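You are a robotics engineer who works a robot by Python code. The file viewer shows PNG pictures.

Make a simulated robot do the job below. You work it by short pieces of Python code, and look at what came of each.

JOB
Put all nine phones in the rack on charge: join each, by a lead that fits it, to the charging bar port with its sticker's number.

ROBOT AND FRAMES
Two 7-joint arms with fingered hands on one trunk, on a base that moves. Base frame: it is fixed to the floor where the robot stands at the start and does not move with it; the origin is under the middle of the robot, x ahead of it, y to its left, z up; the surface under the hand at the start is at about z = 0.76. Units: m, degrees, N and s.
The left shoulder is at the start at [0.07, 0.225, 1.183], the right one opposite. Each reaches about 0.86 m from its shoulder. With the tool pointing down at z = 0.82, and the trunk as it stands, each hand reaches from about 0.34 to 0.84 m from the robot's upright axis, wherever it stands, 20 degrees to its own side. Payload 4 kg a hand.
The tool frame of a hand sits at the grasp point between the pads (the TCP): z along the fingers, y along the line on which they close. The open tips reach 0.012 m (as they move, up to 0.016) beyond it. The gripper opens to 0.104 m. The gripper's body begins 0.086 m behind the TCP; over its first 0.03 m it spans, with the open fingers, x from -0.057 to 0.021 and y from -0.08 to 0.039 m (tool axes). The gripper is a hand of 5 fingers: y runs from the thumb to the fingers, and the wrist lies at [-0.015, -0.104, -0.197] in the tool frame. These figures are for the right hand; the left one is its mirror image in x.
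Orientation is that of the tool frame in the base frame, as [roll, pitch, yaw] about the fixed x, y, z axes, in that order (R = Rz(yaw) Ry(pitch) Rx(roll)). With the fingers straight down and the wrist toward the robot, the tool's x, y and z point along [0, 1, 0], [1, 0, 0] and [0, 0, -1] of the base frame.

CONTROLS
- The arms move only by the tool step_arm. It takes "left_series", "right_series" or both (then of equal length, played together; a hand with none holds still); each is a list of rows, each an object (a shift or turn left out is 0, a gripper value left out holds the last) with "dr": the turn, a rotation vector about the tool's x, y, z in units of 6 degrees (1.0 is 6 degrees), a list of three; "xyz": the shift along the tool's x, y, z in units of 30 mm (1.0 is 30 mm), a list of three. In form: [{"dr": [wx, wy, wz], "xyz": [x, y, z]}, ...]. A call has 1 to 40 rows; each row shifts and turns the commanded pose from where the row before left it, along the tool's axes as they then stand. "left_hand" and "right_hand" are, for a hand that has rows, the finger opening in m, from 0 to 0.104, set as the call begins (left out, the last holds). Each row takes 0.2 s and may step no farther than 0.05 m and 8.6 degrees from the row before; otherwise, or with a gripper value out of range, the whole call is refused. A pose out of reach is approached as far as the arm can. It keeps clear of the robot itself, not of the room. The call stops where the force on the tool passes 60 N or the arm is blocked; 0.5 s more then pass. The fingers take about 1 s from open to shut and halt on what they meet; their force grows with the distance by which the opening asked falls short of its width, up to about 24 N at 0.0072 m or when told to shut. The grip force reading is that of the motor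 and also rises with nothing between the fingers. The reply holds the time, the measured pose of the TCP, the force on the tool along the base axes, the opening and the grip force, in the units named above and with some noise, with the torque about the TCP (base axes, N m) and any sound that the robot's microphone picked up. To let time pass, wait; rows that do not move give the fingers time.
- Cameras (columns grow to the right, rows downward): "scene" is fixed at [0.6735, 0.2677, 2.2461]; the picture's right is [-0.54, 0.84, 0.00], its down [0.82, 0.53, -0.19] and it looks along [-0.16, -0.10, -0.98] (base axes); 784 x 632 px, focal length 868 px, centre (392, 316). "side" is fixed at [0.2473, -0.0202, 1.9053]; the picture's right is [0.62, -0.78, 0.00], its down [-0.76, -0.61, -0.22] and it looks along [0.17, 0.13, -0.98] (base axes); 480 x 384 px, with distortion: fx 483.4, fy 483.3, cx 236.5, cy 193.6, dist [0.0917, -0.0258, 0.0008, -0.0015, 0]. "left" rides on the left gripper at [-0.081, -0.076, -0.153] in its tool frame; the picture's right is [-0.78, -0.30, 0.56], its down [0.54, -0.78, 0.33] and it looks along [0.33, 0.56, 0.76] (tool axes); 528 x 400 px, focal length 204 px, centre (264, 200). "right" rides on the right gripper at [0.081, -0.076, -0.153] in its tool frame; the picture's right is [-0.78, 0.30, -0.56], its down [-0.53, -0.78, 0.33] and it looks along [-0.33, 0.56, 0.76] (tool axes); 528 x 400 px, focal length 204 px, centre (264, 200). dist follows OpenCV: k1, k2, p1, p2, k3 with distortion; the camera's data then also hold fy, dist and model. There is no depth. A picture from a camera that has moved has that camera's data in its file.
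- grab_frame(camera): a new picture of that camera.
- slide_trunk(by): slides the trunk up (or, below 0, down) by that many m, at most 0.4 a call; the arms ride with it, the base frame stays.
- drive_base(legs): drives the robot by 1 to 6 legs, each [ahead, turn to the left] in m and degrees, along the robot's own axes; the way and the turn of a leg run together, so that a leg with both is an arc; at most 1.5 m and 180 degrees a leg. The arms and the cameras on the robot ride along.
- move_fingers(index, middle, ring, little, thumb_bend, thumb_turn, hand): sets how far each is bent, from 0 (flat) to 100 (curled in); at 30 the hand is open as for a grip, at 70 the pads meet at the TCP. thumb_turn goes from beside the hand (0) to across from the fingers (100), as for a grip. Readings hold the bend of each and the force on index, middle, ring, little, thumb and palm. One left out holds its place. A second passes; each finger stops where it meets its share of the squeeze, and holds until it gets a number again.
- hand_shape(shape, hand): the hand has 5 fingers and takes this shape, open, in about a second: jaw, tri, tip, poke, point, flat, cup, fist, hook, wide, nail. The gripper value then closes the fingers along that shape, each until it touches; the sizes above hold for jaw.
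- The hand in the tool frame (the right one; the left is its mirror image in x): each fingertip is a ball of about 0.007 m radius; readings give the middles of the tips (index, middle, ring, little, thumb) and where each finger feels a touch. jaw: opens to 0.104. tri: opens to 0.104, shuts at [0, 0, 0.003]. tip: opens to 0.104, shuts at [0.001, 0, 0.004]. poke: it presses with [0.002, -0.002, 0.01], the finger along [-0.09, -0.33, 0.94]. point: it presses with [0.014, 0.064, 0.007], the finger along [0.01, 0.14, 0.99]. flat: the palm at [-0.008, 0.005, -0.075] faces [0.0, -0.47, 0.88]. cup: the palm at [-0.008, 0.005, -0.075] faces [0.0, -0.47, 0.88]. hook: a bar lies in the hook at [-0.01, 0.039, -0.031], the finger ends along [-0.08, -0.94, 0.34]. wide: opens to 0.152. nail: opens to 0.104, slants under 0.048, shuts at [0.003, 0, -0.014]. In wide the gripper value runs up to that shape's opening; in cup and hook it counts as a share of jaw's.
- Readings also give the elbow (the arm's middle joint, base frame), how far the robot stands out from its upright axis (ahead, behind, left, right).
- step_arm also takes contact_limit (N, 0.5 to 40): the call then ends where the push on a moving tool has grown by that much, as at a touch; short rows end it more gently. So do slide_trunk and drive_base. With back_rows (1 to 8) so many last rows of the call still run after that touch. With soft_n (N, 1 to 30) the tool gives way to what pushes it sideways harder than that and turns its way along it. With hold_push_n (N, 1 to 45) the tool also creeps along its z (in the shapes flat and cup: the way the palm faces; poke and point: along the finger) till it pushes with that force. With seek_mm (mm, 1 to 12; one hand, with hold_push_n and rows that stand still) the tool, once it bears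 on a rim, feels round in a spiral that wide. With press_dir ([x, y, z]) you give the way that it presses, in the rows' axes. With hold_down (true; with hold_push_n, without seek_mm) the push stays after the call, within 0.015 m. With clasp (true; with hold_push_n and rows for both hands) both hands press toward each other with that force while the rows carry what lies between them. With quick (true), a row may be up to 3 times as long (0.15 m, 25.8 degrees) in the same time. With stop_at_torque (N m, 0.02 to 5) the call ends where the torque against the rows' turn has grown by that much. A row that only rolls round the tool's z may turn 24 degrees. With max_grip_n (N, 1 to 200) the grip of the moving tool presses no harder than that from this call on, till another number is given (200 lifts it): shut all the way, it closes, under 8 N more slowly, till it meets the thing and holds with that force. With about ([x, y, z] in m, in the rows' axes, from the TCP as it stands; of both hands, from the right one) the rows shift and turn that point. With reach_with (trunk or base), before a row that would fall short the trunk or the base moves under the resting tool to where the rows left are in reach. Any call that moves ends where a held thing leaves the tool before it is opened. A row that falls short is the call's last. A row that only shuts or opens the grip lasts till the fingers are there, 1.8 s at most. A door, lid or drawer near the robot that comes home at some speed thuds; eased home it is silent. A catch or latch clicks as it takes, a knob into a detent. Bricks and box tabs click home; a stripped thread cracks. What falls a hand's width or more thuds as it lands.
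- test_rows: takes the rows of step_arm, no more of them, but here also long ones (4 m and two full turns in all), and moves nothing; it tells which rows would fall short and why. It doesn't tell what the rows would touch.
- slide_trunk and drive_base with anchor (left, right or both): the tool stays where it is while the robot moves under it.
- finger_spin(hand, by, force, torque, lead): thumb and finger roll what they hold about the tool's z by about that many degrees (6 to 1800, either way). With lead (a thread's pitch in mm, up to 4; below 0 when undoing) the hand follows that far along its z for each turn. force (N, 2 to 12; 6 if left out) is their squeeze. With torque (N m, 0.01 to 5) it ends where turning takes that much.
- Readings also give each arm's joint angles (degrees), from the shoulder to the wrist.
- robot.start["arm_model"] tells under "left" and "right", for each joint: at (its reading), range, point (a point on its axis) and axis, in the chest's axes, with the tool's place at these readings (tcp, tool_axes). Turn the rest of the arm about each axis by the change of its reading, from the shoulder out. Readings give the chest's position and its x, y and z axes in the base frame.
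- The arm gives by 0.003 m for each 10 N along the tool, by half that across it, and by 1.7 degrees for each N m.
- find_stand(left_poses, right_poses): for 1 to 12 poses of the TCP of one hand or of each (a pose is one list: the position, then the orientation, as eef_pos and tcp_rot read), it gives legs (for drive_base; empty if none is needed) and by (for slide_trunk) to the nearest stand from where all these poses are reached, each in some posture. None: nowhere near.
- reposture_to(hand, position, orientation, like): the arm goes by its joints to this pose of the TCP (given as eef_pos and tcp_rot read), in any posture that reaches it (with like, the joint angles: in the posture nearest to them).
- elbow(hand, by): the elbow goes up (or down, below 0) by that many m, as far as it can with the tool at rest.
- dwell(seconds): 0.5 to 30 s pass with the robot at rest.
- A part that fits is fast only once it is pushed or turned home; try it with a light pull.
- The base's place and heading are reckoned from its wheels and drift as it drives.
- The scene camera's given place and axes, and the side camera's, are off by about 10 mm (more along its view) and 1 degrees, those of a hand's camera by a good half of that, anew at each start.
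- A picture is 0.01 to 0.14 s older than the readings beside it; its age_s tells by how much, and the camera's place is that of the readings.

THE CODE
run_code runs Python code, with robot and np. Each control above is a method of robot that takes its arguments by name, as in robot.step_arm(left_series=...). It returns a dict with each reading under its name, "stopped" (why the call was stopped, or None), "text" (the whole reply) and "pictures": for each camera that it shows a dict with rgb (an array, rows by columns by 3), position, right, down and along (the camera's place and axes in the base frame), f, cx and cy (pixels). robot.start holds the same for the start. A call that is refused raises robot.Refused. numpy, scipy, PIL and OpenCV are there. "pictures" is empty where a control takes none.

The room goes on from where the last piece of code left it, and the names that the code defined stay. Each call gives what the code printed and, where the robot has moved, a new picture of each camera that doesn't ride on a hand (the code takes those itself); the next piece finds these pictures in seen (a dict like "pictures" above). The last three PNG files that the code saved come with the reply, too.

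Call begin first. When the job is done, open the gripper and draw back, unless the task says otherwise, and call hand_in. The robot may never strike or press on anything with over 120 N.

Request:
begin()

```text
The code runs in /workdir/runs/start0.
time_s: 0.0
left_eef_pos: [0.4058, 0.2644, 0.9706]
left_tcp_rot: [-179.9, 0.1, 90.0]
left_ft_force: [0.5, 0.2, 0.8]
left_moment: [0.02, 0.02, 0.01]
left_finger_gap: 0.1035
left_grip_force: 0.1
left_shape: jaw
left_bend: [30.0, 30.0, 30.0, 30.0, 30.0, 97.0]
left_finger forces: [0.0, 0.0, 0.0, 0.0, 0.0, 0.0]
left_fingertips: [[-0.005, 0.0585, 0.0028], [0.0114, 0.0588, 0.0039], [0.0275, 0.0595, -0.0004], [0.0428, 0.0568, -0.0185], [-0.0003, -0.0584, 0.0018]]
left_joint angles: [14.9, 34.8, 0.8, 143.8, 35.7, -113.4, 29.7]
left_elbow: [0.1588, 0.4128, 0.9263]
right_eef_pos: [0.4983, -0.1039, 1.1]
right_tcp_rot: [180.0, -0.1, 90.0]
right_ft_force: [-0.1, 1.0, 0.3]
right_moment: [-0.01, -0.02, 0.01]
right_finger_gap: 0.1036
right_grip_force: 0.1
right_shape: jaw
right_bend: [30.0, 30.0, 30.0, 30.0, 30.0, 97.0]
right_finger forces: [0.0, 0.1, 0.0, 0.0, 0.0, 0.0]
right_fingertips: [[0.0056, 0.0574, 0.0026], [-0.0113, 0.0583, 0.0038], [-0.0279, 0.0591, -0.0002], [-0.0432, 0.0569, -0.0197], [-0.0002, -0.0592, 0.0017]]
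right_joint angles: [84.0, 34.0, -60.5, 119.0, 59.8, -107.4, 71.0]
right_elbow: [0.3538, -0.3953, 1.1624]
trunk travel left (down, up): [-0.678, 0.262]
robot x, y, heading: [-0.0002, -0.001, -0.2]
stands out: [0.574, 0.27, 0.489, 0.47]
chest position: [0.0002, 0.0004, 1.1838]
chest axes: [[1.0, 0.0, -0.0002], [0.0, 1.0, 0.0], [0.0002, 0.0, 1.0]]
at 0 s; pictures: scene, side
```

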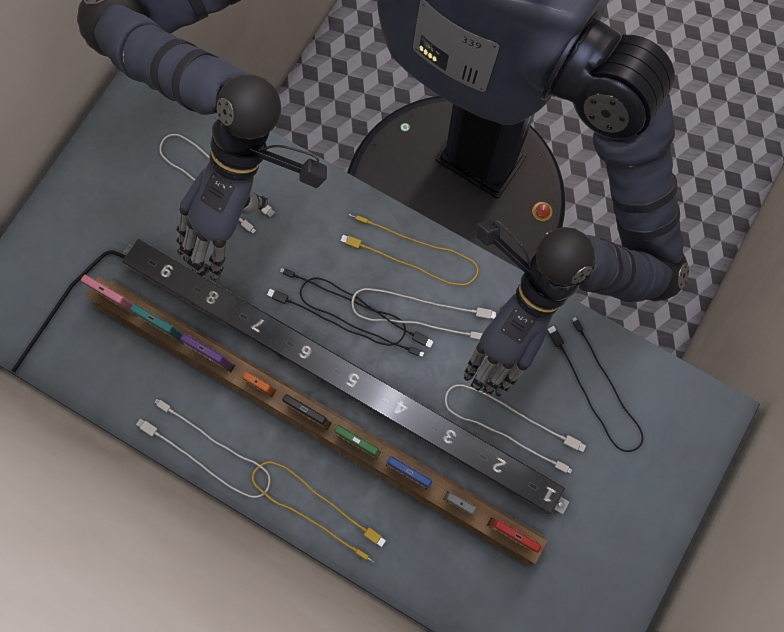

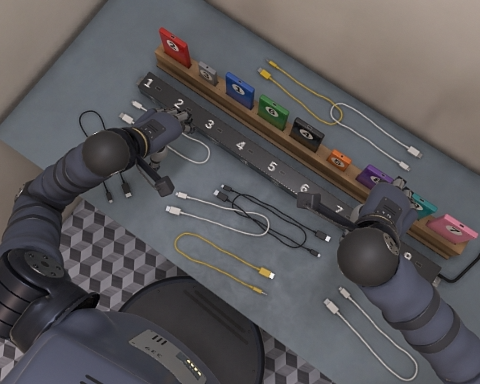

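```python
import numpy as np, cv2
from PIL import Image
print(robot.start.keys())
print(robot.start['arm_model'])
print(robot.start['pictures'].keys())
def save(img,name,scale=1,crop=None):
    a=img['rgb'] if isinstance(img,dict) else img
    if crop is not None:
        x0,y0,x1,y1=crop; a=a[y0:y1,x0:x1]
    a=np.ascontiguousarray(a).astype(np.uint8)
    if scale!=1: a=cv2.resize(a,None,fx=scale,fy=scale,interpolation=cv2.INTER_CUBIC)
    Image.fromarray(a).save(name)
sc=robot.start['pictures']['scene']; sd=robot.start['pictures']['side']
print({k:v for k,v in sc.items() if k!='rgb'})
print({k:v for k,v in sd.items() if k!='rgb'})
save(sc,'scene2.png',2.5,(60,100,700,600))
l=robot.grab_frame(camera='left'); r=robot.grab_frame(camera='right')
print(l.keys()); 
print({k:v for k,v in l['pictures']['left'].items() if k!='rgb'})
save(l['pictures']['left'],'l.png',2); save(r['pictures']['right'],'r.png',2)
```

```text
dict_keys(['stopped', 'text', 'time_s', 'left_eef_pos', 'left_tcp_rot', 'left_ft_force', 'left_moment', 'left_finger_gap', 'left_grip_force', 'left_shape', 'left_bend', 'left_finger forces', 'left_fingertips', 'left_joint angles', 'left_elbow', 'right_eef_pos', 'right_tcp_rot', 'right_ft_force', 'right_moment', 'right_finger_gap', 'right_grip_force', 'right_shape', 'right_bend', 'right_finger forces', 'right_fingertips', 'right_joint angles', 'right_elbow', 'trunk travel left (down, up)', 'robot x, y, heading', 'stands out', 'chest position', 'chest axes', 'pictures', 'arm_model'])
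{'left': {'at': [14.86, 34.79, 0.8, 143.81, 35.65, -113.42, 29.66], 'range': [[-66.0, 170.0], [-23.0, 147.0], [-147.0, 147.0], [2.0, 144.0], [-164.0, 164.0], [-115.0, 115.0], [-172.0, 172.0]], 'point': [[0.0698, 0.1549, 0.0001], [0.0698, 0.2249, 0.0001], [0.0907, 0.2814, -0.0785], [0.1587, 0.4135, -0.2565], [0.2163, 0.3754, -0.1826], [0.3005, 0.2797, -0.0147], [0.3335, 0.2797, -0.0587]], 'axis': [[0.0, -1.0, 0.0], [0.9665, 0.0, 0.2567], [-0.2108, -0.5706, 0.7937], [0.1599, -0.8211, -0.5479], [-0.3992, 0.4538, -0.7967], [-0.3963, -0.869, -0.2964], [-0.6, 0.0008, 0.8]], 'slides': [False, False, False, False, False, False, False], 'tcp': [0.4045, 0.2645, -0.2122], 'tool_axes': [[0.0006, 1.0, -0.0006], [1.0, -0.0006, -0.0023], [-0.0023, -0.0006, -1.0]]}, 'right': {'at': [84.02, 34.04, -60.52, 119.0, 59.8, -107.37, 70.99], 'range': [[-66.0, 170.0], [-23.0, 147.0], [-147.0, 147.0], [2.0, 144.0], [-164.0, 164.0], [-115.0, 115.0], [-172.0, 172.0]], 'point': [[0.0698, -0.1551, 0.0001], [0.0698, -0.2251, 0.0001], [0.1514, -0.2805, -0.0085], [0.3525, -0.3954, -0.0196], [0.379, -0.3087, 0.0253], [0.3935, -0.1185, 0.1151], [0.4266, -0.1185, 0.0711]], 'axis': [[0.0, -1.0, 0.0], [-0.1041, 0.0, -0.9946], [0.8241, -0.5598, -0.0863], [-0.1834, -0.4079, 0.8944], [0.0692, 0.9023, 0.4256], [0.7552, -0.3261, 0.5686], [0.6014, -0.0002, -0.7989]], 'slides': [False, False, False, False, False, False, False], 'tcp': [0.4979, -0.1035, -0.0822], 'tool_axes': [[0.0005, 1.0, 0.0001], [1.0, -0.0005, -0.0005], [-0.0005, 0.0001, -1.0]]}}
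dict_keys(['scene', 'right', 'left', 'side'])
{'position': array([0.6735, 0.2677, 2.2461]), 'right': array([-0.5434,  0.8395,  0.    ]), 'down': array([ 0.8247,  0.5338, -0.1868]), 'along': array([-0.1568, -0.1015, -0.9824]), 'f': 868.2, 'cx': 392.0, 'cy': 316.0, 'age_s': 0.03}
{'position': array([ 0.2473, -0.0202,  1.9053]), 'right': array([ 0.6218, -0.7832,  0.    ]), 'down': array([-0.7646, -0.6071, -0.2163]), 'along': array([ 0.1694,  0.1345, -0.9763]), 'f': 483.4, 'cx': 236.5, 'cy': 193.6, 'fy': 483.3, 'dist': array([ 0.0917, -0.0258,  0.0008, -0.0015,  0.    ]), 'model': 'radial', 'age_s': 0.045}
dict_keys(['stopped', 'text', 'taken', 'pictures'])
{'position': array([0.3284, 0.1823, 1.1231]), 'right': array([-0.2992, -0.7749, -0.5567]), 'down': array([-0.7779,  0.536 , -0.328 ]), 'along': array([ 0.5526,  0.3349, -0.7632]), 'f': 203.5, 'cx': 264.0, 'cy': 200.0, 'age_s': 0.029}
at 0 s; pictures: scene2.png, l.png, r.png
```

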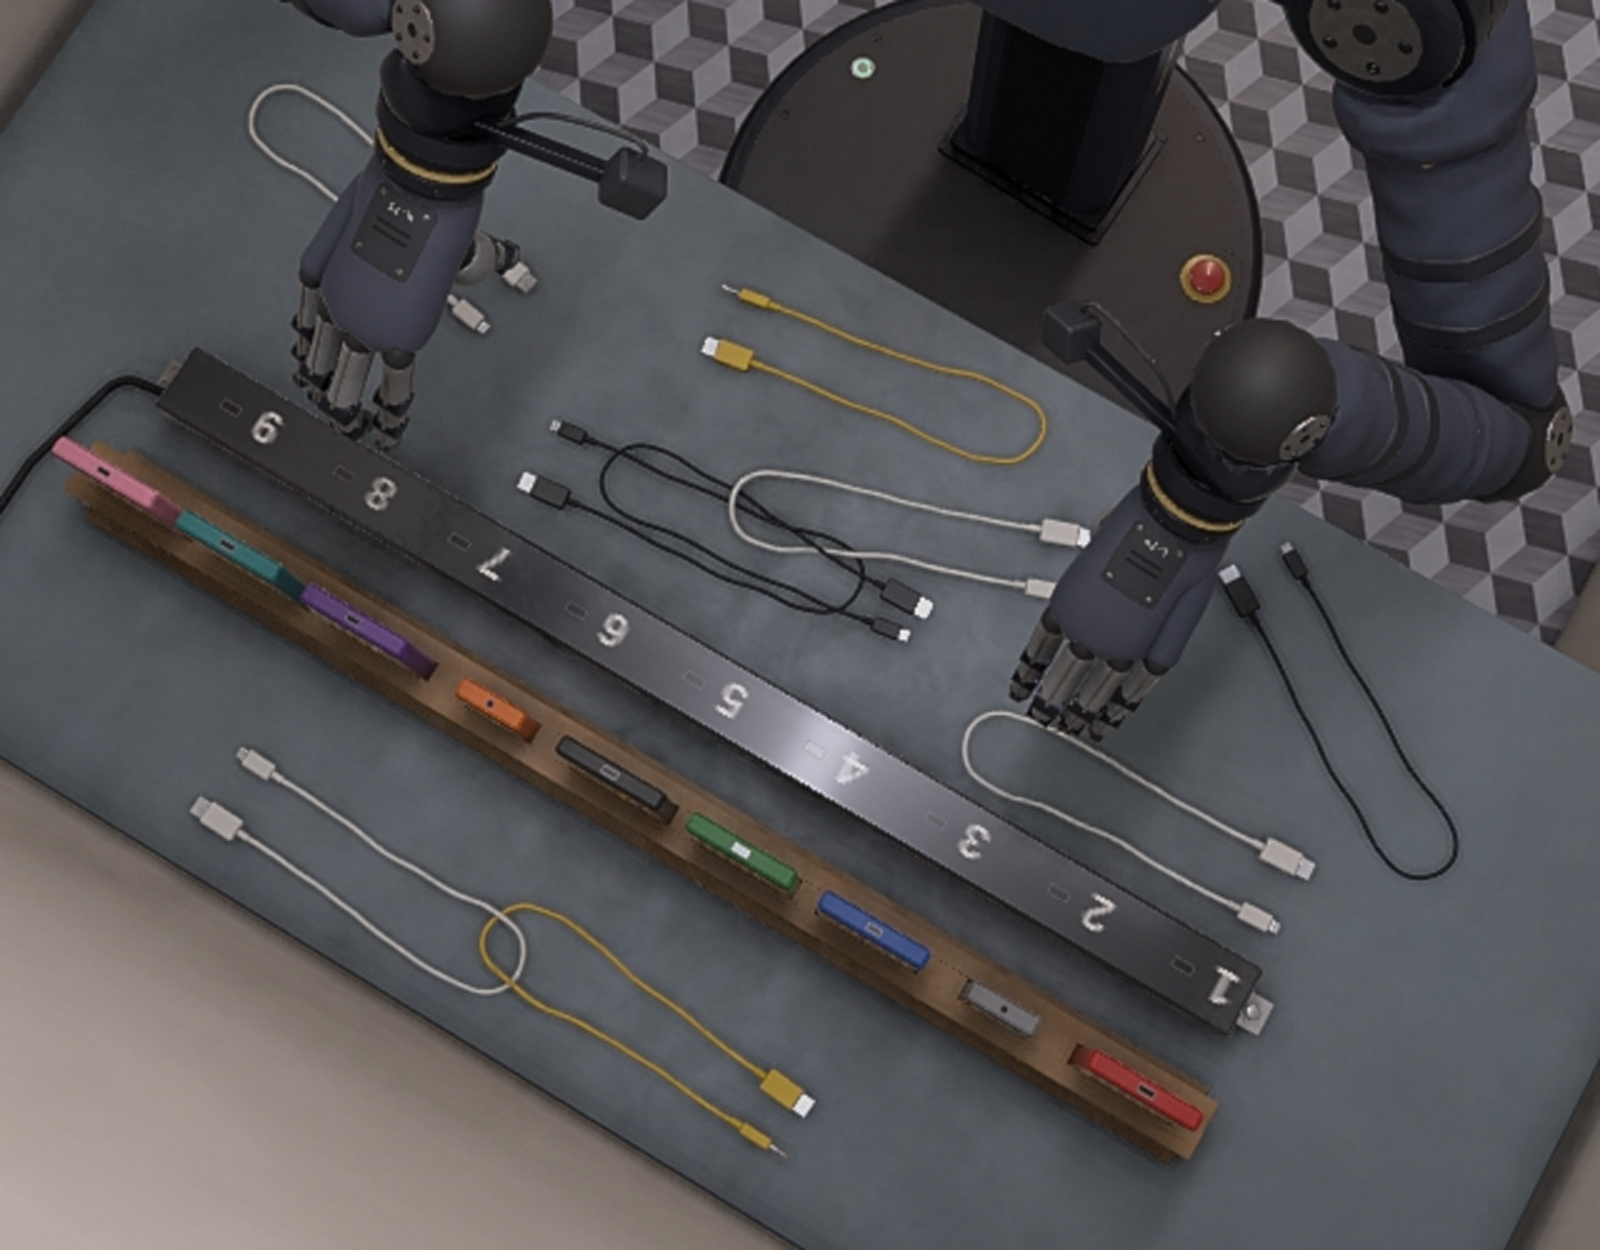

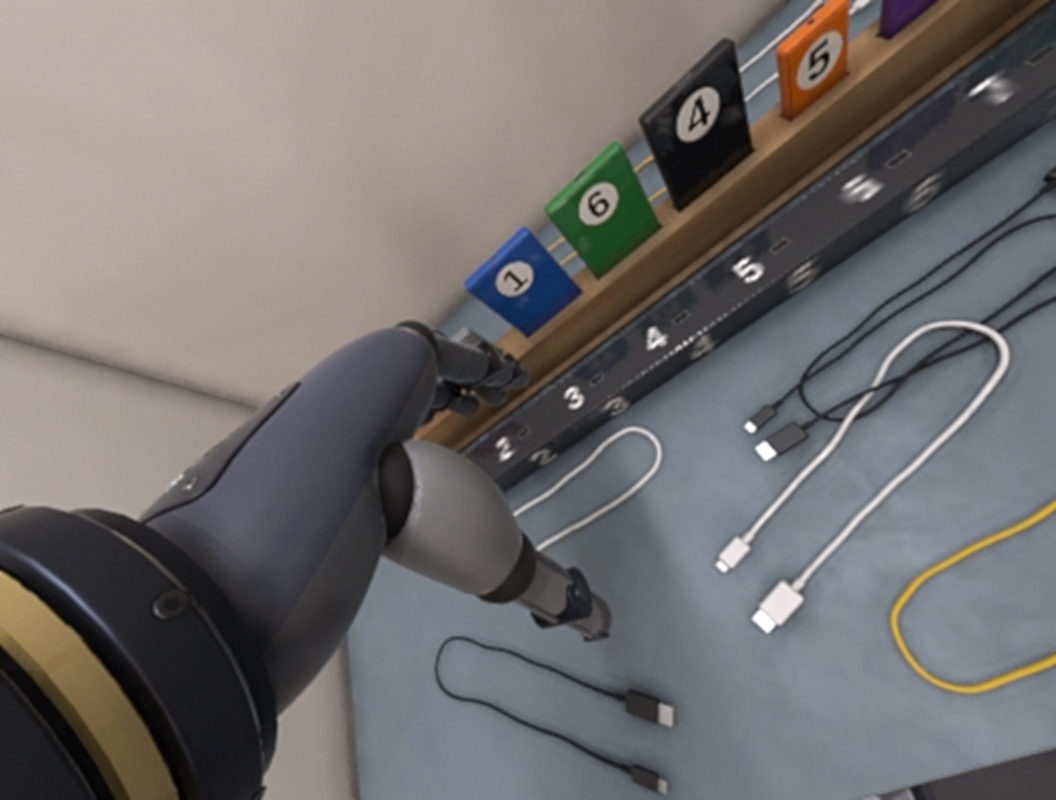

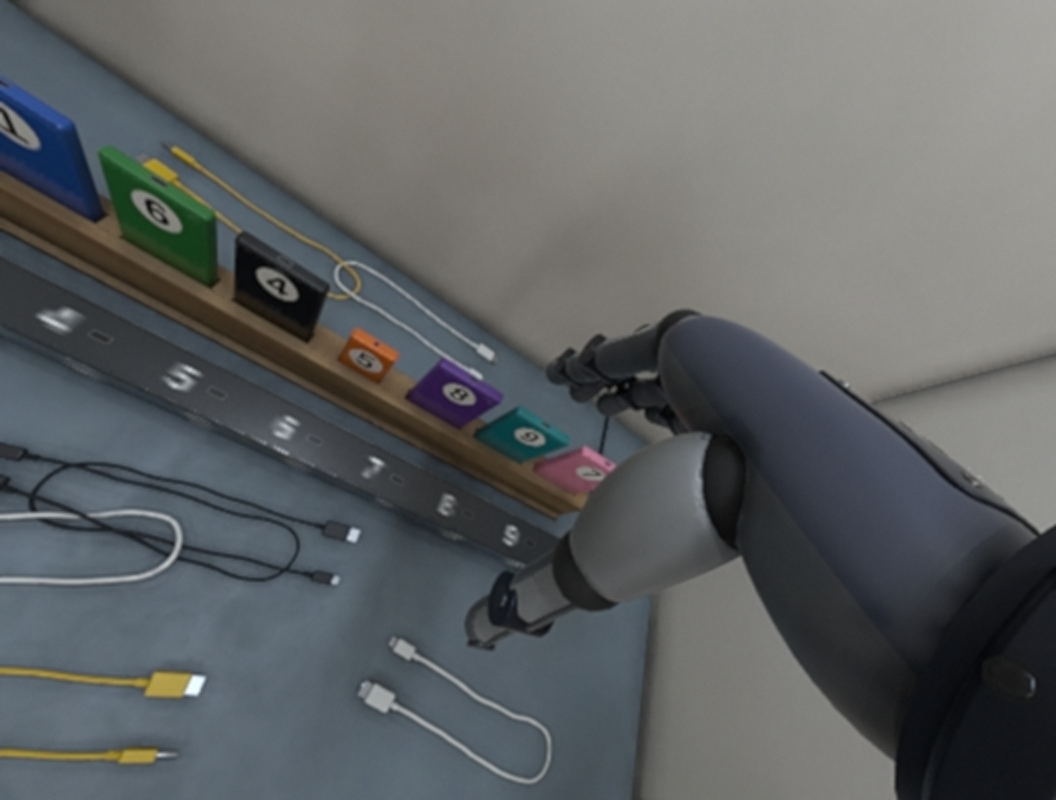

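```python
import time
from scipy.spatial.transform import Rotation as Rot
np.set_printoptions(precision=4,suppress=True,linewidth=160)
def ray(p,u,v):
    if 'dist' in p:
        K=np.array([[p['f'],0,p['cx']],[0,p['fy'],p['cy']],[0,0,1]])
        x,y=cv2.undistortPoints(np.array([[[u,v]]],float),K,p['dist'])[0,0]
    else:
        x=(u-p['cx'])/p['f']; y=(v-p['cy'])/p['f']
    d=p['right']*x+p['down']*y+p['along']
    return np.array(p['position']),d/np.linalg.norm(d)
def onz(p,u,v,z):
    o,d=ray(p,u,v); return o+d*(z-o[2])/d[2]
def tri(obs):
    A=np.zeros((3,3));b=np.zeros(3);rs=[]
    for p,u,v in obs:
        o,d=ray(p,u,v); M=np.eye(3)-np.outer(d,d); A+=M;b+=M@o; rs.append((o,M))
    X=np.linalg.solve(A,b)
    return X,np.array([np.linalg.norm(M@(X-o)) for o,M in rs])
def proj(p,X):
    d=np.atleast_2d(X)-p['position']
    z=d@p['along']; x=d@p['right']/z; y=d@p['down']/z
    if 'dist' in p:
        k1,k2,p1,p2,k3=p['dist']; r2=x*x+y*y; s=1+k1*r2+k2*r2*r2
        x,y=x*s+2*p1*x*y+p2*(r2+2*x*x), y*s+p1*(r2+2*y*y)+2*p2*x*y
    return np.stack([p['cx']+p['f']*x,p['cy']+p.get('fy',p['f'])*y],-1).squeeze()
def S(u,v): return (60+u/2.5,100+v/2.5)
for n,(u,v) in dict(p1=(1182,965),p2=(1058,892),p3=(935,820),p4=(814,750),p5=(694,680),p6=(575,610),p7=(459,541),p8=(344,474),p9=(231,408)).items():
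    print(n,onz(sc,*S(u,v),0.79))
for n,(u,v) in dict(red=(1146,1090),gray=(1003,1009),blue=(873,929),green=(741,850),black=(610,772),orange=(489,703),purple=(352,620),teal=(226,545),pink=(104,470)).items():
    print(n,onz(sc,*S(u,v),0.88))
for n,(u,v) in dict(wR_A=(520,277),wR_s=(470,316),yN_A=(728,352),yN_s=(755,298),b1A=(545,490),b1s=(570,433),b2A=(905,598),b2s=(890,630),wC_A=(1063,533),wC_s=(1040,588),wL_A=(1285,858),wL_s=(1258,917),bL_A=(1240,595),bL_s=(1295,562),wF_A=(218,820),wF_s=(257,765),yF_A=(785,1092),yF_s=(757,1135)).items():
    print(n,onz(sc,*S(u,v),0.765))
print('edge',onz(sc,*S(720,180),0.76),onz(sc,*S(1570,645),0.76),onz(sc,*S(0,755),0.76),onz(sc,*S(800,1248),0.76))
save(sd,'side2.png',3.5,(60,10,480,384))
save(sc,'sc_a.png',6,(70,230,330,440))
save(sc,'sc_b.png',6,(320,380,600,580))
```

```text
p1 [0.5543 0.4666 0.79  ]
p2 [0.5583 0.373  0.79  ]
p3 [0.5625 0.2792 0.79  ]
p4 [0.5673 0.1861 0.79  ]
p5 [0.5717 0.0925 0.79  ]
p6 [ 0.5757 -0.0018  0.79  ]
p7 [ 0.5793 -0.095   0.79  ]
p8 [ 0.5837 -0.188   0.79  ]
p9 [ 0.588  -0.2806  0.79  ]
red [0.6378 0.4746 0.88  ]
gray [0.6442 0.3756 0.88  ]
blue [0.6469 0.2822 0.88  ]
green [0.6508 0.1869 0.88  ]
black [0.655  0.0912 0.88  ]
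orange [0.6605 0.0027 0.88  ]
purple [ 0.6642 -0.1006  0.88  ]
teal [ 0.6684 -0.1964  0.88  ]
pink [ 0.6712 -0.2913  0.88  ]
wR_A [ 0.3971 -0.1738  0.765 ]
wR_s [ 0.4401 -0.1872  0.765 ]
yN_A [ 0.3628 -0.0192  0.765 ]
yN_s [ 0.3193 -0.025   0.765 ]
b1A [ 0.5153 -0.0715  0.765 ]
b1s [ 0.4721 -0.0799  0.765 ]
b2A [0.4432 0.1804 0.765 ]
b2s [0.4676 0.1837 0.765 ]
wC_A [0.3449 0.2479 0.765 ]
wC_s [0.3865 0.255  0.765 ]
wL_A [0.4537 0.4917 0.765 ]
wL_s [0.4973 0.4965 0.765 ]
bL_A [0.3156 0.3736 0.765 ]
bL_s [0.275  0.3937 0.765 ]
wF_A [ 0.8248 -0.1287  0.765 ]
wF_s [ 0.7802 -0.1282  0.765 ]
yF_A [0.7658 0.2919 0.765 ]
yF_s [0.799  0.2915 0.765 ]
edge [ 0.2579 -0.0956  0.76  ] [0.2206 0.5833 0.76  ] [ 0.8705 -0.2811  0.76  ] [0.844  0.3546 0.76  ]
at 0 s; pictures: side2.png, sc_a.png, sc_b.png
```

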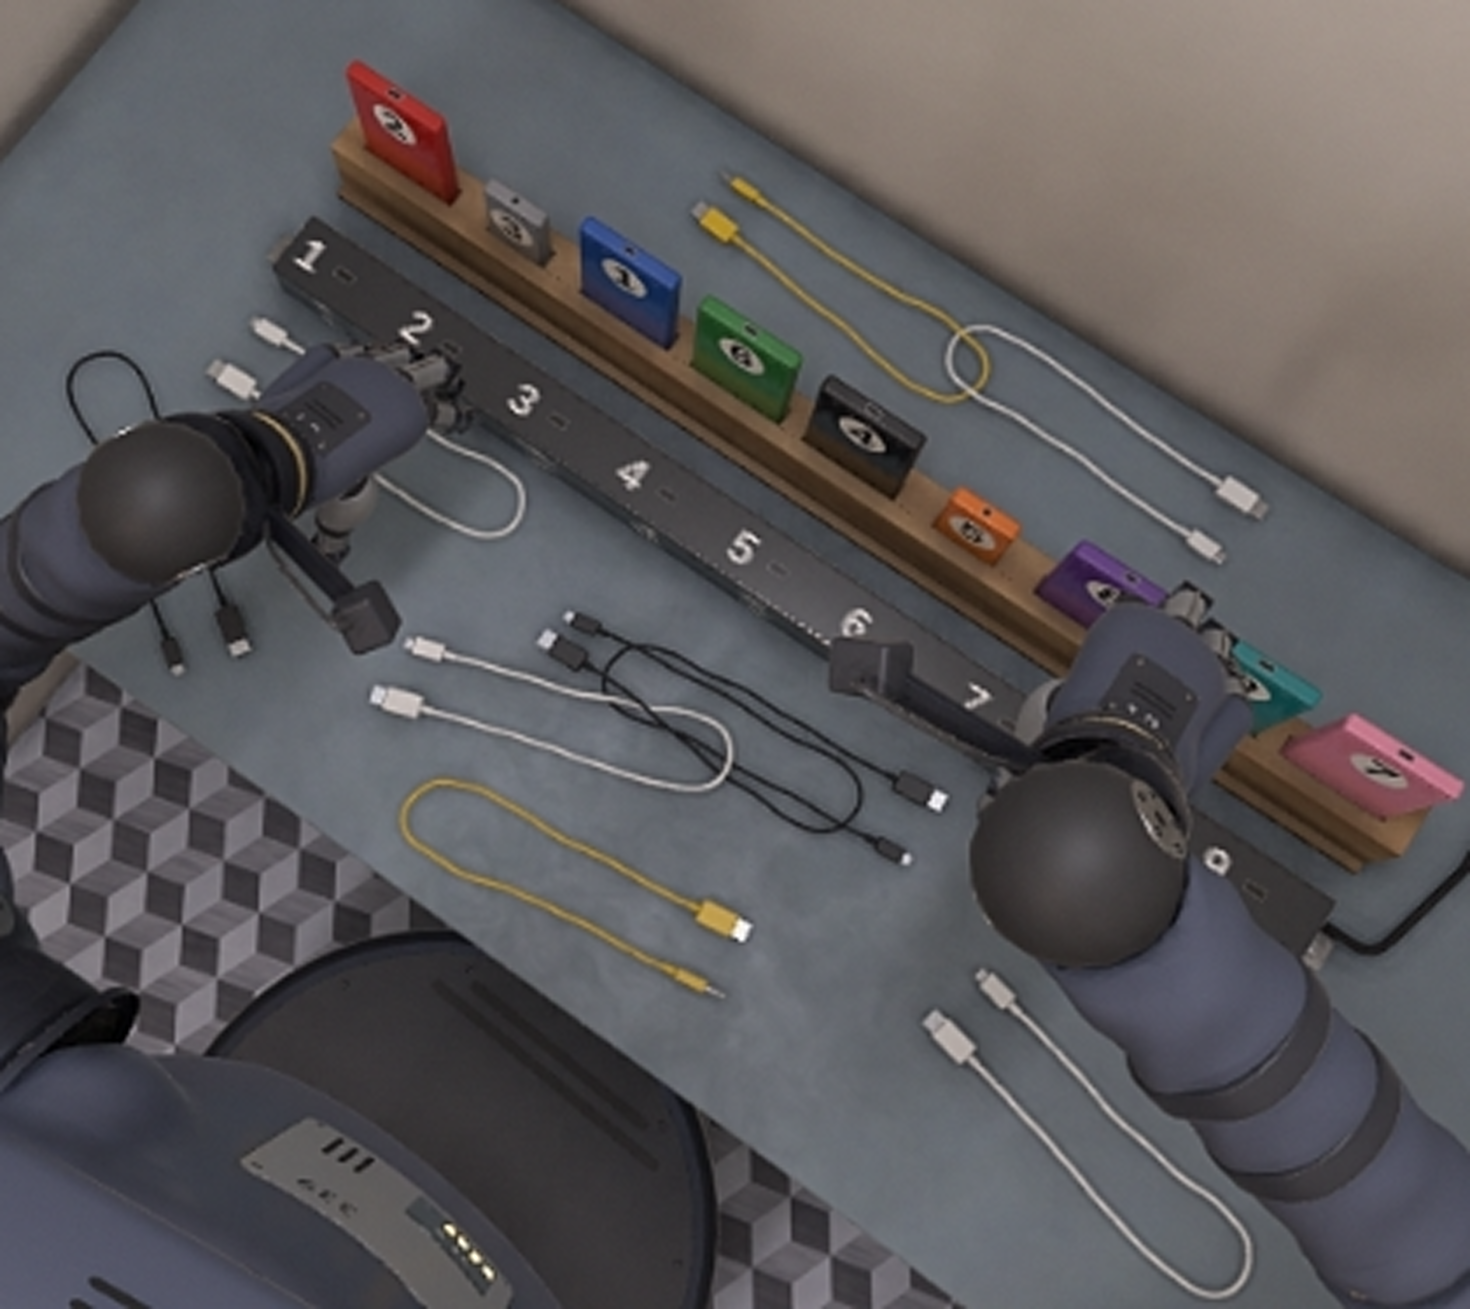

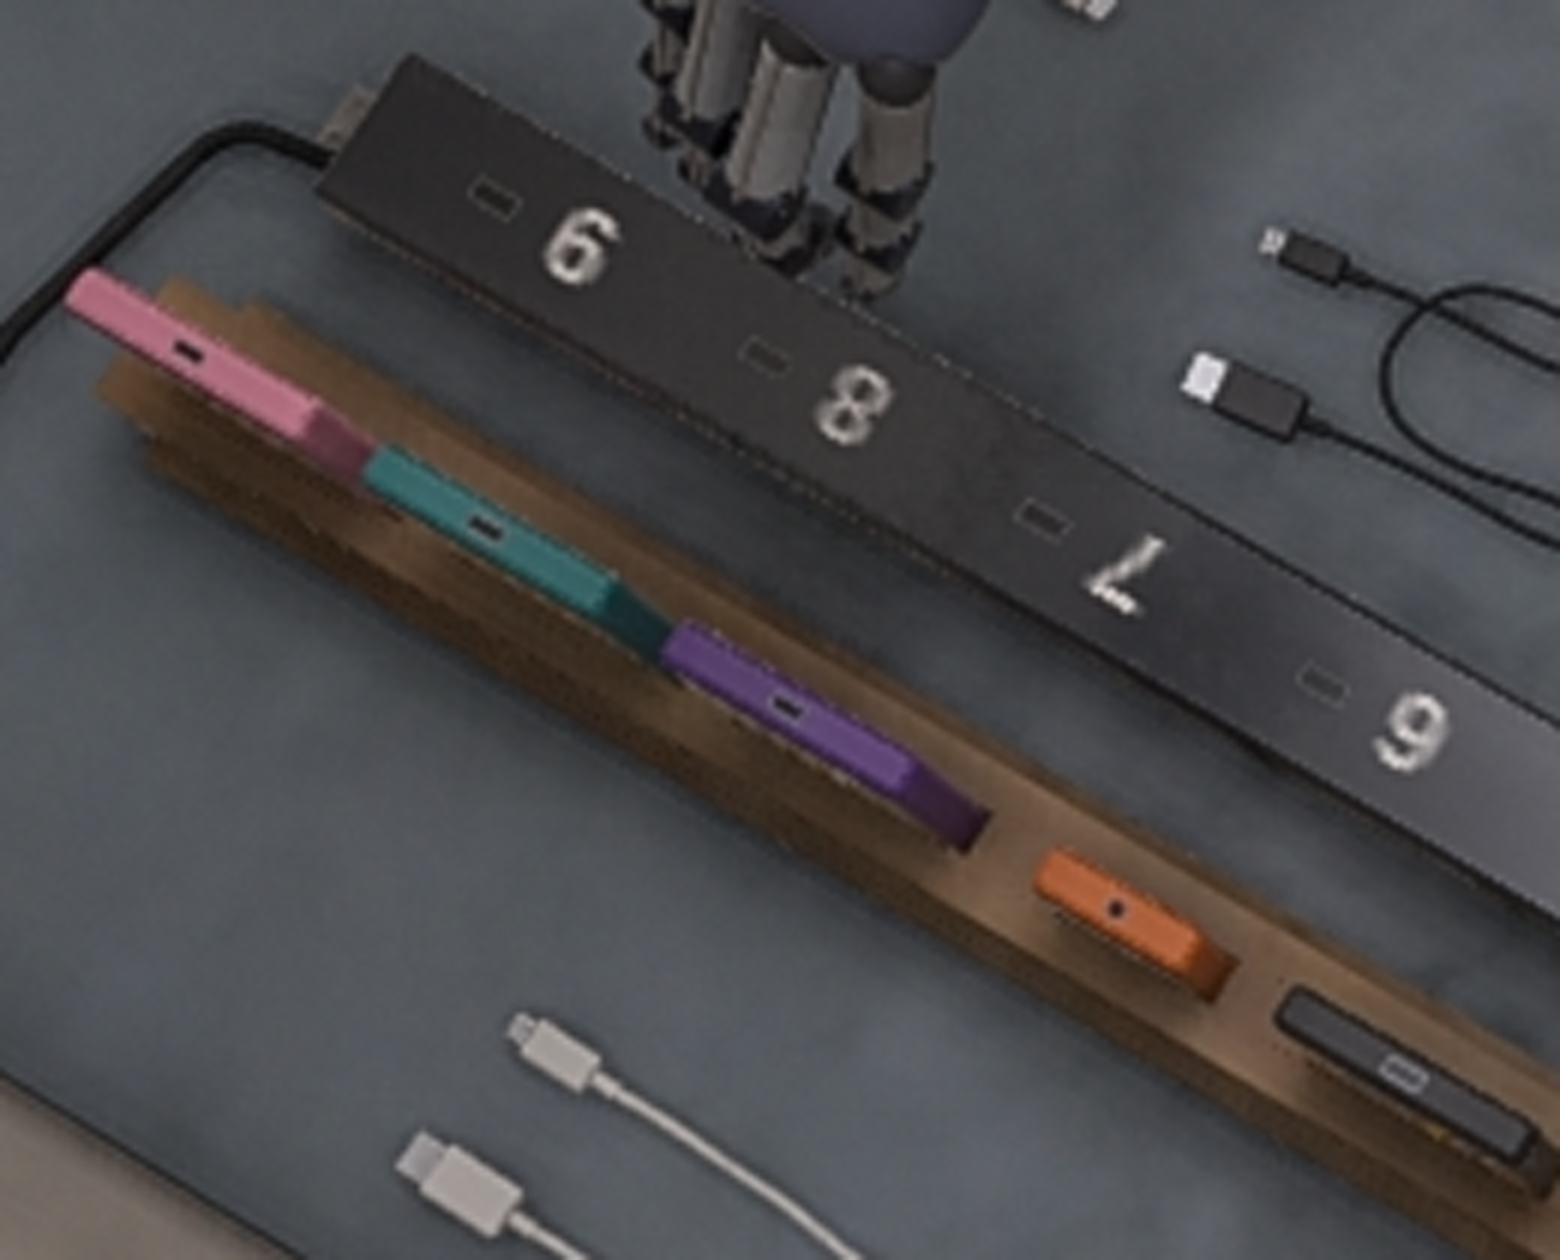

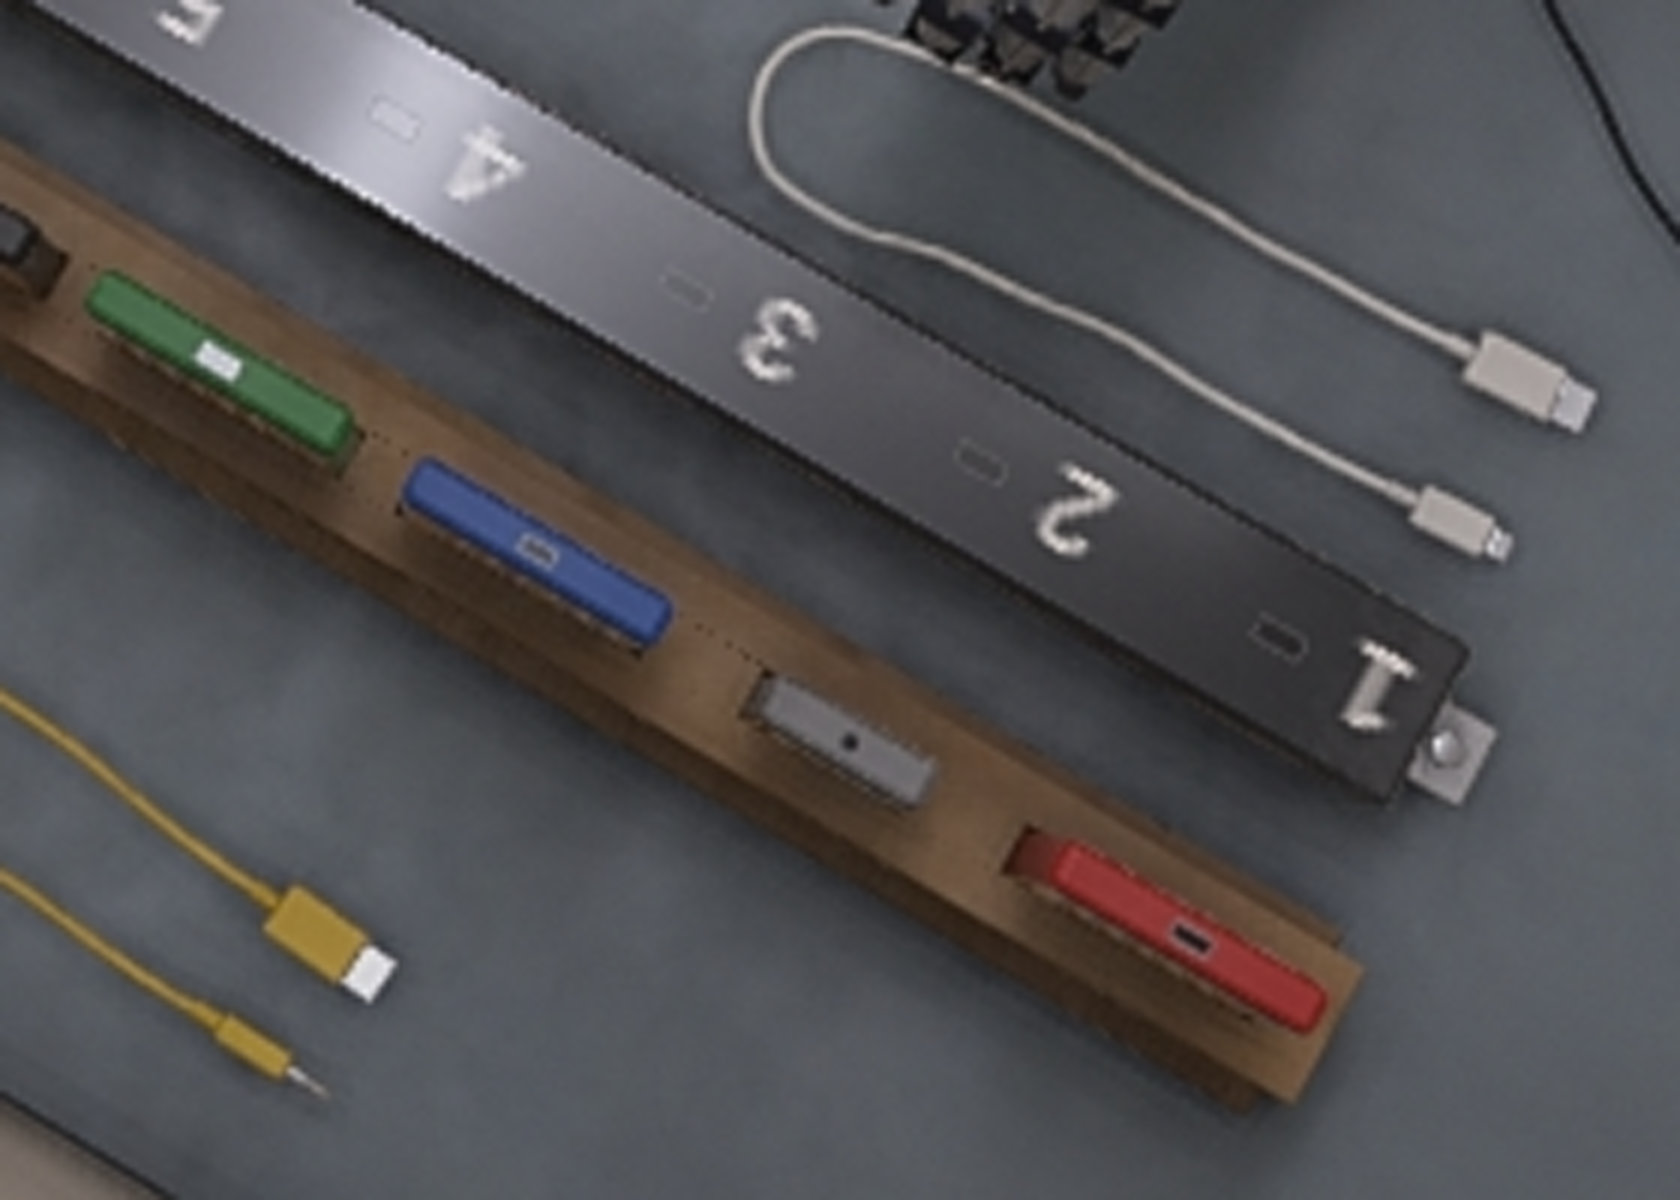

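```python
lib=r'''
import numpy as np, cv2, time
from PIL import Image
from scipy.spatial.transform import Rotation as Rot, Slerp
from scipy.optimize import least_squares
ST={'r':robot.start}
def upd(r):
    ST['r']=r
    return r
def pose(h,r=None):
    r=r or ST['r']
    return np.array(r[h+'_eef_pos'],float), Rot.from_euler('xyz',r[h+'_tcp_rot'],degrees=True).as_matrix()
def eul(R): return Rot.from_matrix(R).as_euler('xyz',degrees=True)
def rv(v,deg): 
    v=np.array(v,float); return Rot.from_rotvec(v/np.linalg.norm(v)*np.radians(deg)).as_matrix()
def ang(Ra,Rb): return np.degrees(np.linalg.norm(Rot.from_matrix(Ra.T@Rb).as_rotvec()))
def unit(v): v=np.array(v,float); return v/np.linalg.norm(v)
def Ryz(y,z):
    z=unit(z); y=np.array(y,float); y=unit(y-z*(y@z)); return np.stack([np.cross(y,z),y,z],1)
def mkrows(p0,R0,way,step=0.03,astep=7.0):
    rows=[];p,R=np.array(p0,float),R0
    for p1,R1 in way:
        p1=np.array(p1,float)
        w=Rot.from_matrix(R.T@R1).as_rotvec()
        n=int(max(1,np.ceil(np.linalg.norm(p1-p)/step-1e-9),np.ceil(np.degrees(np.linalg.norm(w))/astep-1e-9)))
        d=(p1-p)/n
        for i in range(n):
            rows.append({'xyz':[float(x) for x in R.T@d/0.03],'dr':[float(x) for x in np.degrees(w/n)/6]})
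            R=R@Rot.from_rotvec(w/n).as_matrix()
        p=p1
    return rows
def brief(h,r=None):
    r=r or ST['r']
    print(h,'pos',np.array(r[h+'_eef_pos']),'rot',r[h+'_tcp_rot'],'F',r[h+'_ft_force'],'gap',r[h+'_finger_gap'],'ff',r[h+'_finger forces'],'q',r[h+'_joint angles'],'stop',r['stopped'])
# kinematics
AM=robot.start['arm_model']
def fk(h,q,chest=None):
    m=AM[h]; R=np.eye(3); t=np.zeros(3); pts=[];axs=[]
    for i in range(7):
        a=np.array(m['axis'][i]);a=a/np.linalg.norm(a);c=np.array(m['point'][i])
        pts.append(R@c+t);axs.append(R@a)
        Ri=Rot.from_rotvec(a*np.radians(q[i]-m['at'][i])).as_matrix()
        t=R@(c-Ri@c)+t; R=R@Ri
    p=R@np.array(m['tcp'])+t; Rt=R@np.array(m['tool_axes']).T
    if chest is None:
        C=np.array(ST['r']['chest axes']).T; c0=np.array(ST['r']['chest position'])
    else: c0,C=chest
    return C@p+c0, C@Rt, np.array(pts)@C.T+c0, np.array(axs)@C.T
'''
open('lib0.py','w').write(lib); exec(lib)
for h in ('left','right'):
    p,R,pts,axs=fk(h,ST['r'][h+'_joint angles']); print(p,eul(R),pts[3],pts[5])
r=upd(robot.hand_shape(shape='nail',hand='right'))
print(r['text'])
for s in ('tip','tri','fist','poke','nail'):
    r=upd(robot.hand_shape(shape=s,hand='right')); print(s,r['right_bend'],r['right_fingertips'],r['right_finger_gap'])
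r=upd(robot.step_arm(right_series=[{}]*3,right_hand=0.03)); print(r['right_bend'],r['right_fingertips'],r['right_finger_gap'],r['pictures'].keys())
save(robot.grab_frame(camera='right')['pictures']['right'],'r.png',2)
```

```text
[0.4048 0.2648 0.9717] [-179.8832    0.0782   89.9599] [0.159  0.4139 0.9274] [0.3008 0.2801 1.1692]
[ 0.498  -0.1029  1.1015] [-179.9413   -0.0097   89.9844] [ 0.3528 -0.3948  1.164 ] [ 0.3937 -0.1179  1.2988]
time_s: 0.9
left_eef_pos: [0.4057, 0.2644, 0.9706]
left_tcp_rot: [-179.9, 0.1, 90.0]
left_ft_force: [-0.3, -0.3, 0.0]
left_moment: [-0.01, 0.07, 0.01]
left_finger_gap: 0.1035
left_grip_force: 0.0
left_shape: jaw
left_bend: [30.0, 30.0, 30.0, 30.0, 30.0, 97.0]
left_finger forces: [0.0, 0.1, 0.0, 0.0, 0.0, 0.1]
left_fingertips: [[-0.005, 0.0585, 0.0028], [0.0114, 0.0588, 0.0039], [0.0275, 0.0595, -0.0004], [0.0428, 0.0568, -0.0185], [-0.0003, -0.0584, 0.0018]]
left_joint angles: [14.9, 34.8, 0.8, 143.8, 35.7, -113.4, 29.7]
left_elbow: [0.1588, 0.4128, 0.9263]
right_eef_pos: [0.4983, -0.104, 1.1]
right_tcp_rot: [180.0, -0.1, 89.9]
right_ft_force: [-0.2, 0.0, -0.3]
right_moment: [0.03, -0.04, 0.0]
right_finger_gap: 0.1033
right_grip_force: 0.0
right_shape: nail
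right_bend: [31.0, 90.0, 92.0, 92.0, 30.0, 97.0]
right_finger forces: [0.0, 0.0, 0.0, 0.0, 0.1, 0.1]
right_fingertips: [[0.0011, 0.0582, 0.0028], [-0.0089, -0.0036, -0.0418], [-0.0252, -0.0076, -0.0511], [-0.0369, -0.0086, -0.0548], [-0.0002, -0.0592, 0.0017]]
right_joint angles: [84.0, 34.0, -60.5, 119.0, 59.8, -107.4, 71.0]
right_elbow: [0.3538, -0.3953, 1.1624]
trunk travel left (down, up): [-0.678, 0.262]
robot x, y, heading: [-0.0002, -0.001, -0.2]
stands out: [0.565, 0.27, 0.489, 0.47]
chest position: [0.0001, 0.0004, 1.1838]
chest axes: [[1.0, 0.0, -0.0001], [0.0, 1.0, 0.0], [0.0001, 0.0, 1.0]]
tip [30.0, 93.0, 95.0, 95.0, 30.0, 97.0] [[0.0004, 0.0576, 0.0025], [-0.0089, -0.0041, -0.0471], [-0.0253, -0.0063, -0.0552], [-0.0357, -0.0089, -0.0601], [-0.0003, -0.0594, 0.0018]] 0.1037
tri [31.0, 33.0, 95.0, 96.0, 30.0, 97.0] [[0.0075, 0.0578, 0.003], [-0.0085, 0.0547, 0.0046], [-0.0253, -0.0063, -0.0552], [-0.0369, -0.008, -0.0611], [-0.0003, -0.0594, 0.0018]] 0.1
fist [97.0, 98.0, 98.0, 95.0, 87.0, 65.0] [[0.0062, -0.0055, -0.0545], [-0.0098, -0.0065, -0.0551], [-0.0251, -0.01, -0.0586], [-0.038, -0.0105, -0.0594], [0.0208, 0.02, -0.0204]] 0.0
poke [71.0, 90.0, 92.0, 93.0, 100.0, 93.0] [[0.0017, 0.0036, 0.0041], [-0.0096, -0.0034, -0.0431], [-0.0256, -0.0061, -0.0516], [-0.0385, -0.0078, -0.057], [0.011, 0.0015, -0.0373]] 0.0
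nail [31.0, 93.0, 95.0, 96.0, 34.0, 99.0] [[0.0001, 0.0582, 0.0037], [-0.0085, -0.0045, -0.0471], [-0.0254, -0.007, -0.0554], [-0.036, -0.0087, -0.06], [-0.0005, -0.0557, 0.0024]] 0.0978
[70.0, 93.0, 95.0, 96.0, 50.0, 100.0] [[0.0021, 0.0218, -0.0139], [-0.0085, -0.0045, -0.0471], [-0.0246, -0.0067, -0.0564], [-0.036, -0.0077, -0.0619], [0.0023, -0.0219, -0.0148]] 0.0299 dict_keys([])
at 9 s; pictures: scene, side, r.png
```

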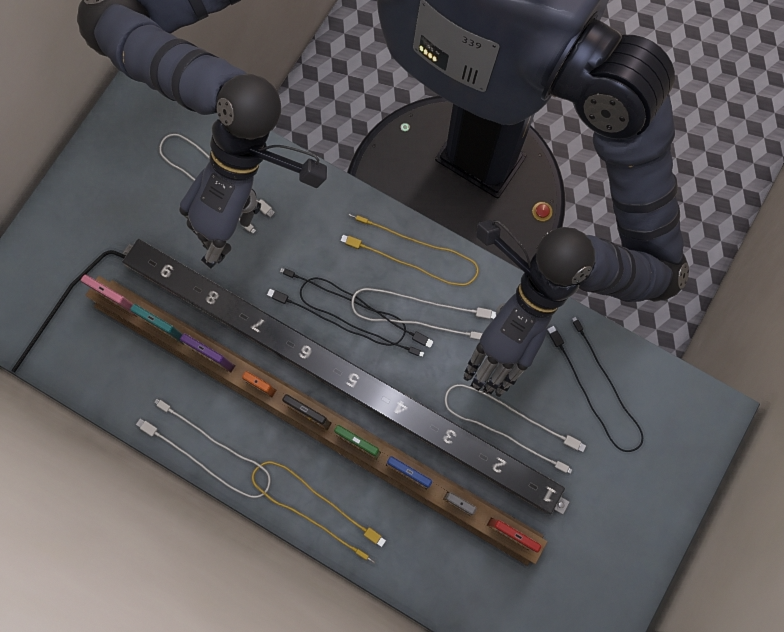

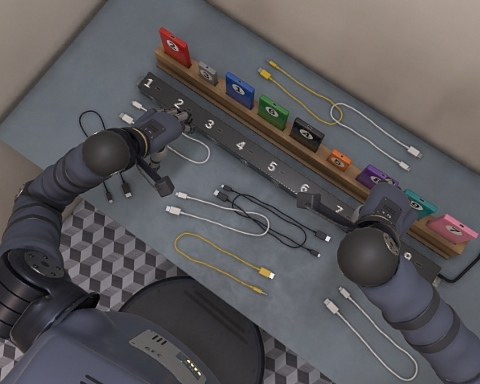

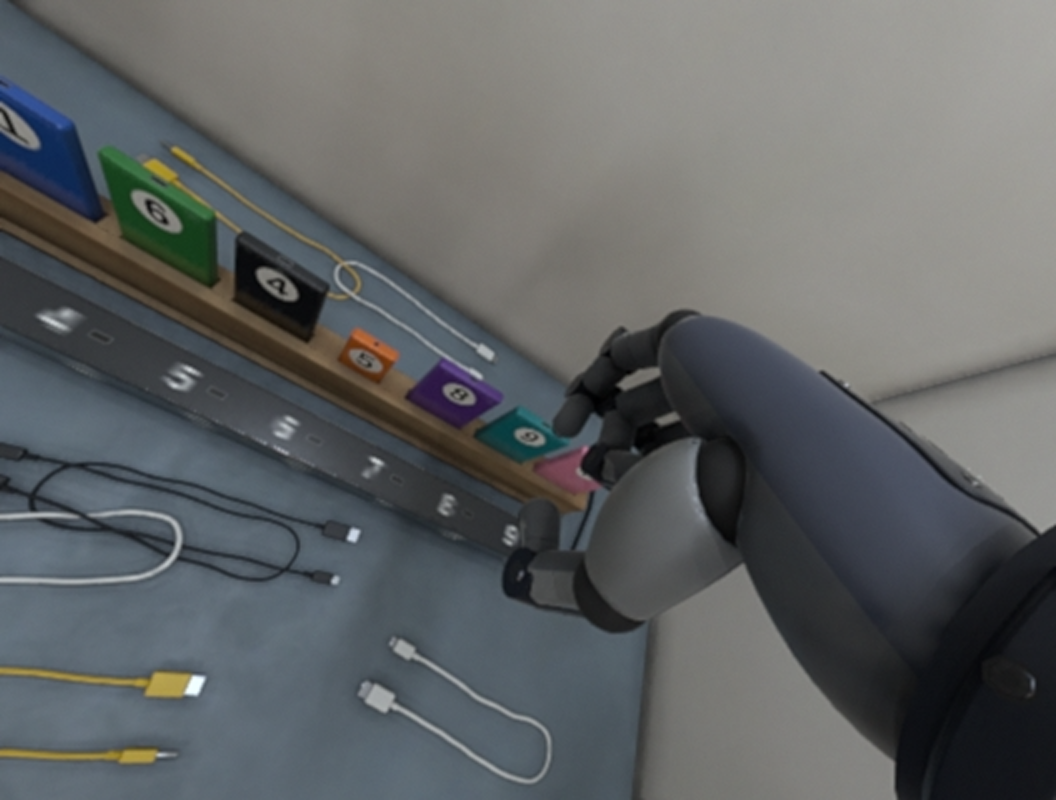

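```python
def cam(c): return robot.grab_frame(camera=c)['pictures'][c]
ims=[]
for s in ('tip','tri','nail'):
    r=upd(robot.hand_shape(shape=s,hand='right'))
    for g in (0.03,0.016,0.008):
        r=upd(robot.step_arm(right_series=[{}]*3,right_hand=g)); print(s,g,r['right_bend'],r['right_fingertips'][:2],r['right_fingertips'][4],r['right_finger_gap'],r['right_eef_pos'])
        if g==0.016: ims.append(cam('right')['rgb'][130:330,200:400])
save(np.hstack(ims),'r.png',2.5)
```

```text
tip 0.03 [58.0, 93.0, 95.0, 96.0, 58.0, 100.0] [[0.0014, 0.0222, 0.004], [-0.0085, -0.0045, -0.0471]] [0.0007, -0.0224, 0.0029] 0.0309 [0.4983, -0.104, 1.1]
tip 0.016 [63.0, 93.0, 95.0, 96.0, 64.0, 100.0] [[0.0008, 0.0153, 0.0047], [-0.0085, -0.0045, -0.0471]] [0.0006, -0.016, 0.0024] 0.0145 [0.4983, -0.104, 1.1]
tip 0.008 [67.0, 93.0, 95.0, 96.0, 67.0, 100.0] [[0.0005, 0.0106, 0.0045], [-0.0085, -0.0045, -0.0471]] [-0.0002, -0.0124, 0.0028] 0.0075 [0.4983, -0.1039, 1.1]
tri 0.03 [58.0, 59.0, 95.0, 96.0, 59.0, 100.0] [[0.0091, 0.0226, 0.0053], [-0.0096, 0.0216, 0.0042]] [-0.0001, -0.0221, 0.0033] 0.0289 [0.4983, -0.104, 1.1]
tri 0.016 [64.0, 64.0, 95.0, 96.0, 63.0, 100.0] [[0.0078, 0.015, 0.004], [-0.008, 0.0146, 0.0046]] [0.0, -0.0164, 0.0036] 0.0171 [0.4983, -0.104, 1.1]
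tri 0.008 [66.0, 67.0, 95.0, 96.0, 68.0, 100.0] [[0.0085, 0.0105, 0.0036], [-0.0096, 0.0103, 0.0044]] [-0.0006, -0.0124, 0.0025] 0.0063 [0.4983, -0.1039, 1.1]
nail 0.03 [70.0, 93.0, 95.0, 96.0, 50.0, 100.0] [[0.002, 0.0221, -0.0146], [-0.0091, -0.0043, -0.0472]] [0.0016, -0.023, -0.0148] 0.0298 [0.4983, -0.1039, 1.1]
nail 0.016 [73.0, 93.0, 95.0, 96.0, 50.0, 100.0] [[0.0023, 0.0147, -0.014], [-0.0091, -0.0043, -0.0472]] [0.003, -0.0154, -0.0155] 0.0169 [0.4983, -0.1039, 1.1]
nail 0.008 [74.0, 93.0, 95.0, 96.0, 50.0, 100.0] [[0.0025, 0.0111, -0.0126], [-0.0091, -0.0043, -0.0472]] [0.0036, -0.0113, -0.0148] 0.0071 [0.4983, -0.1039, 1.1]
at 27 s; pictures: scene, side, r.png
```

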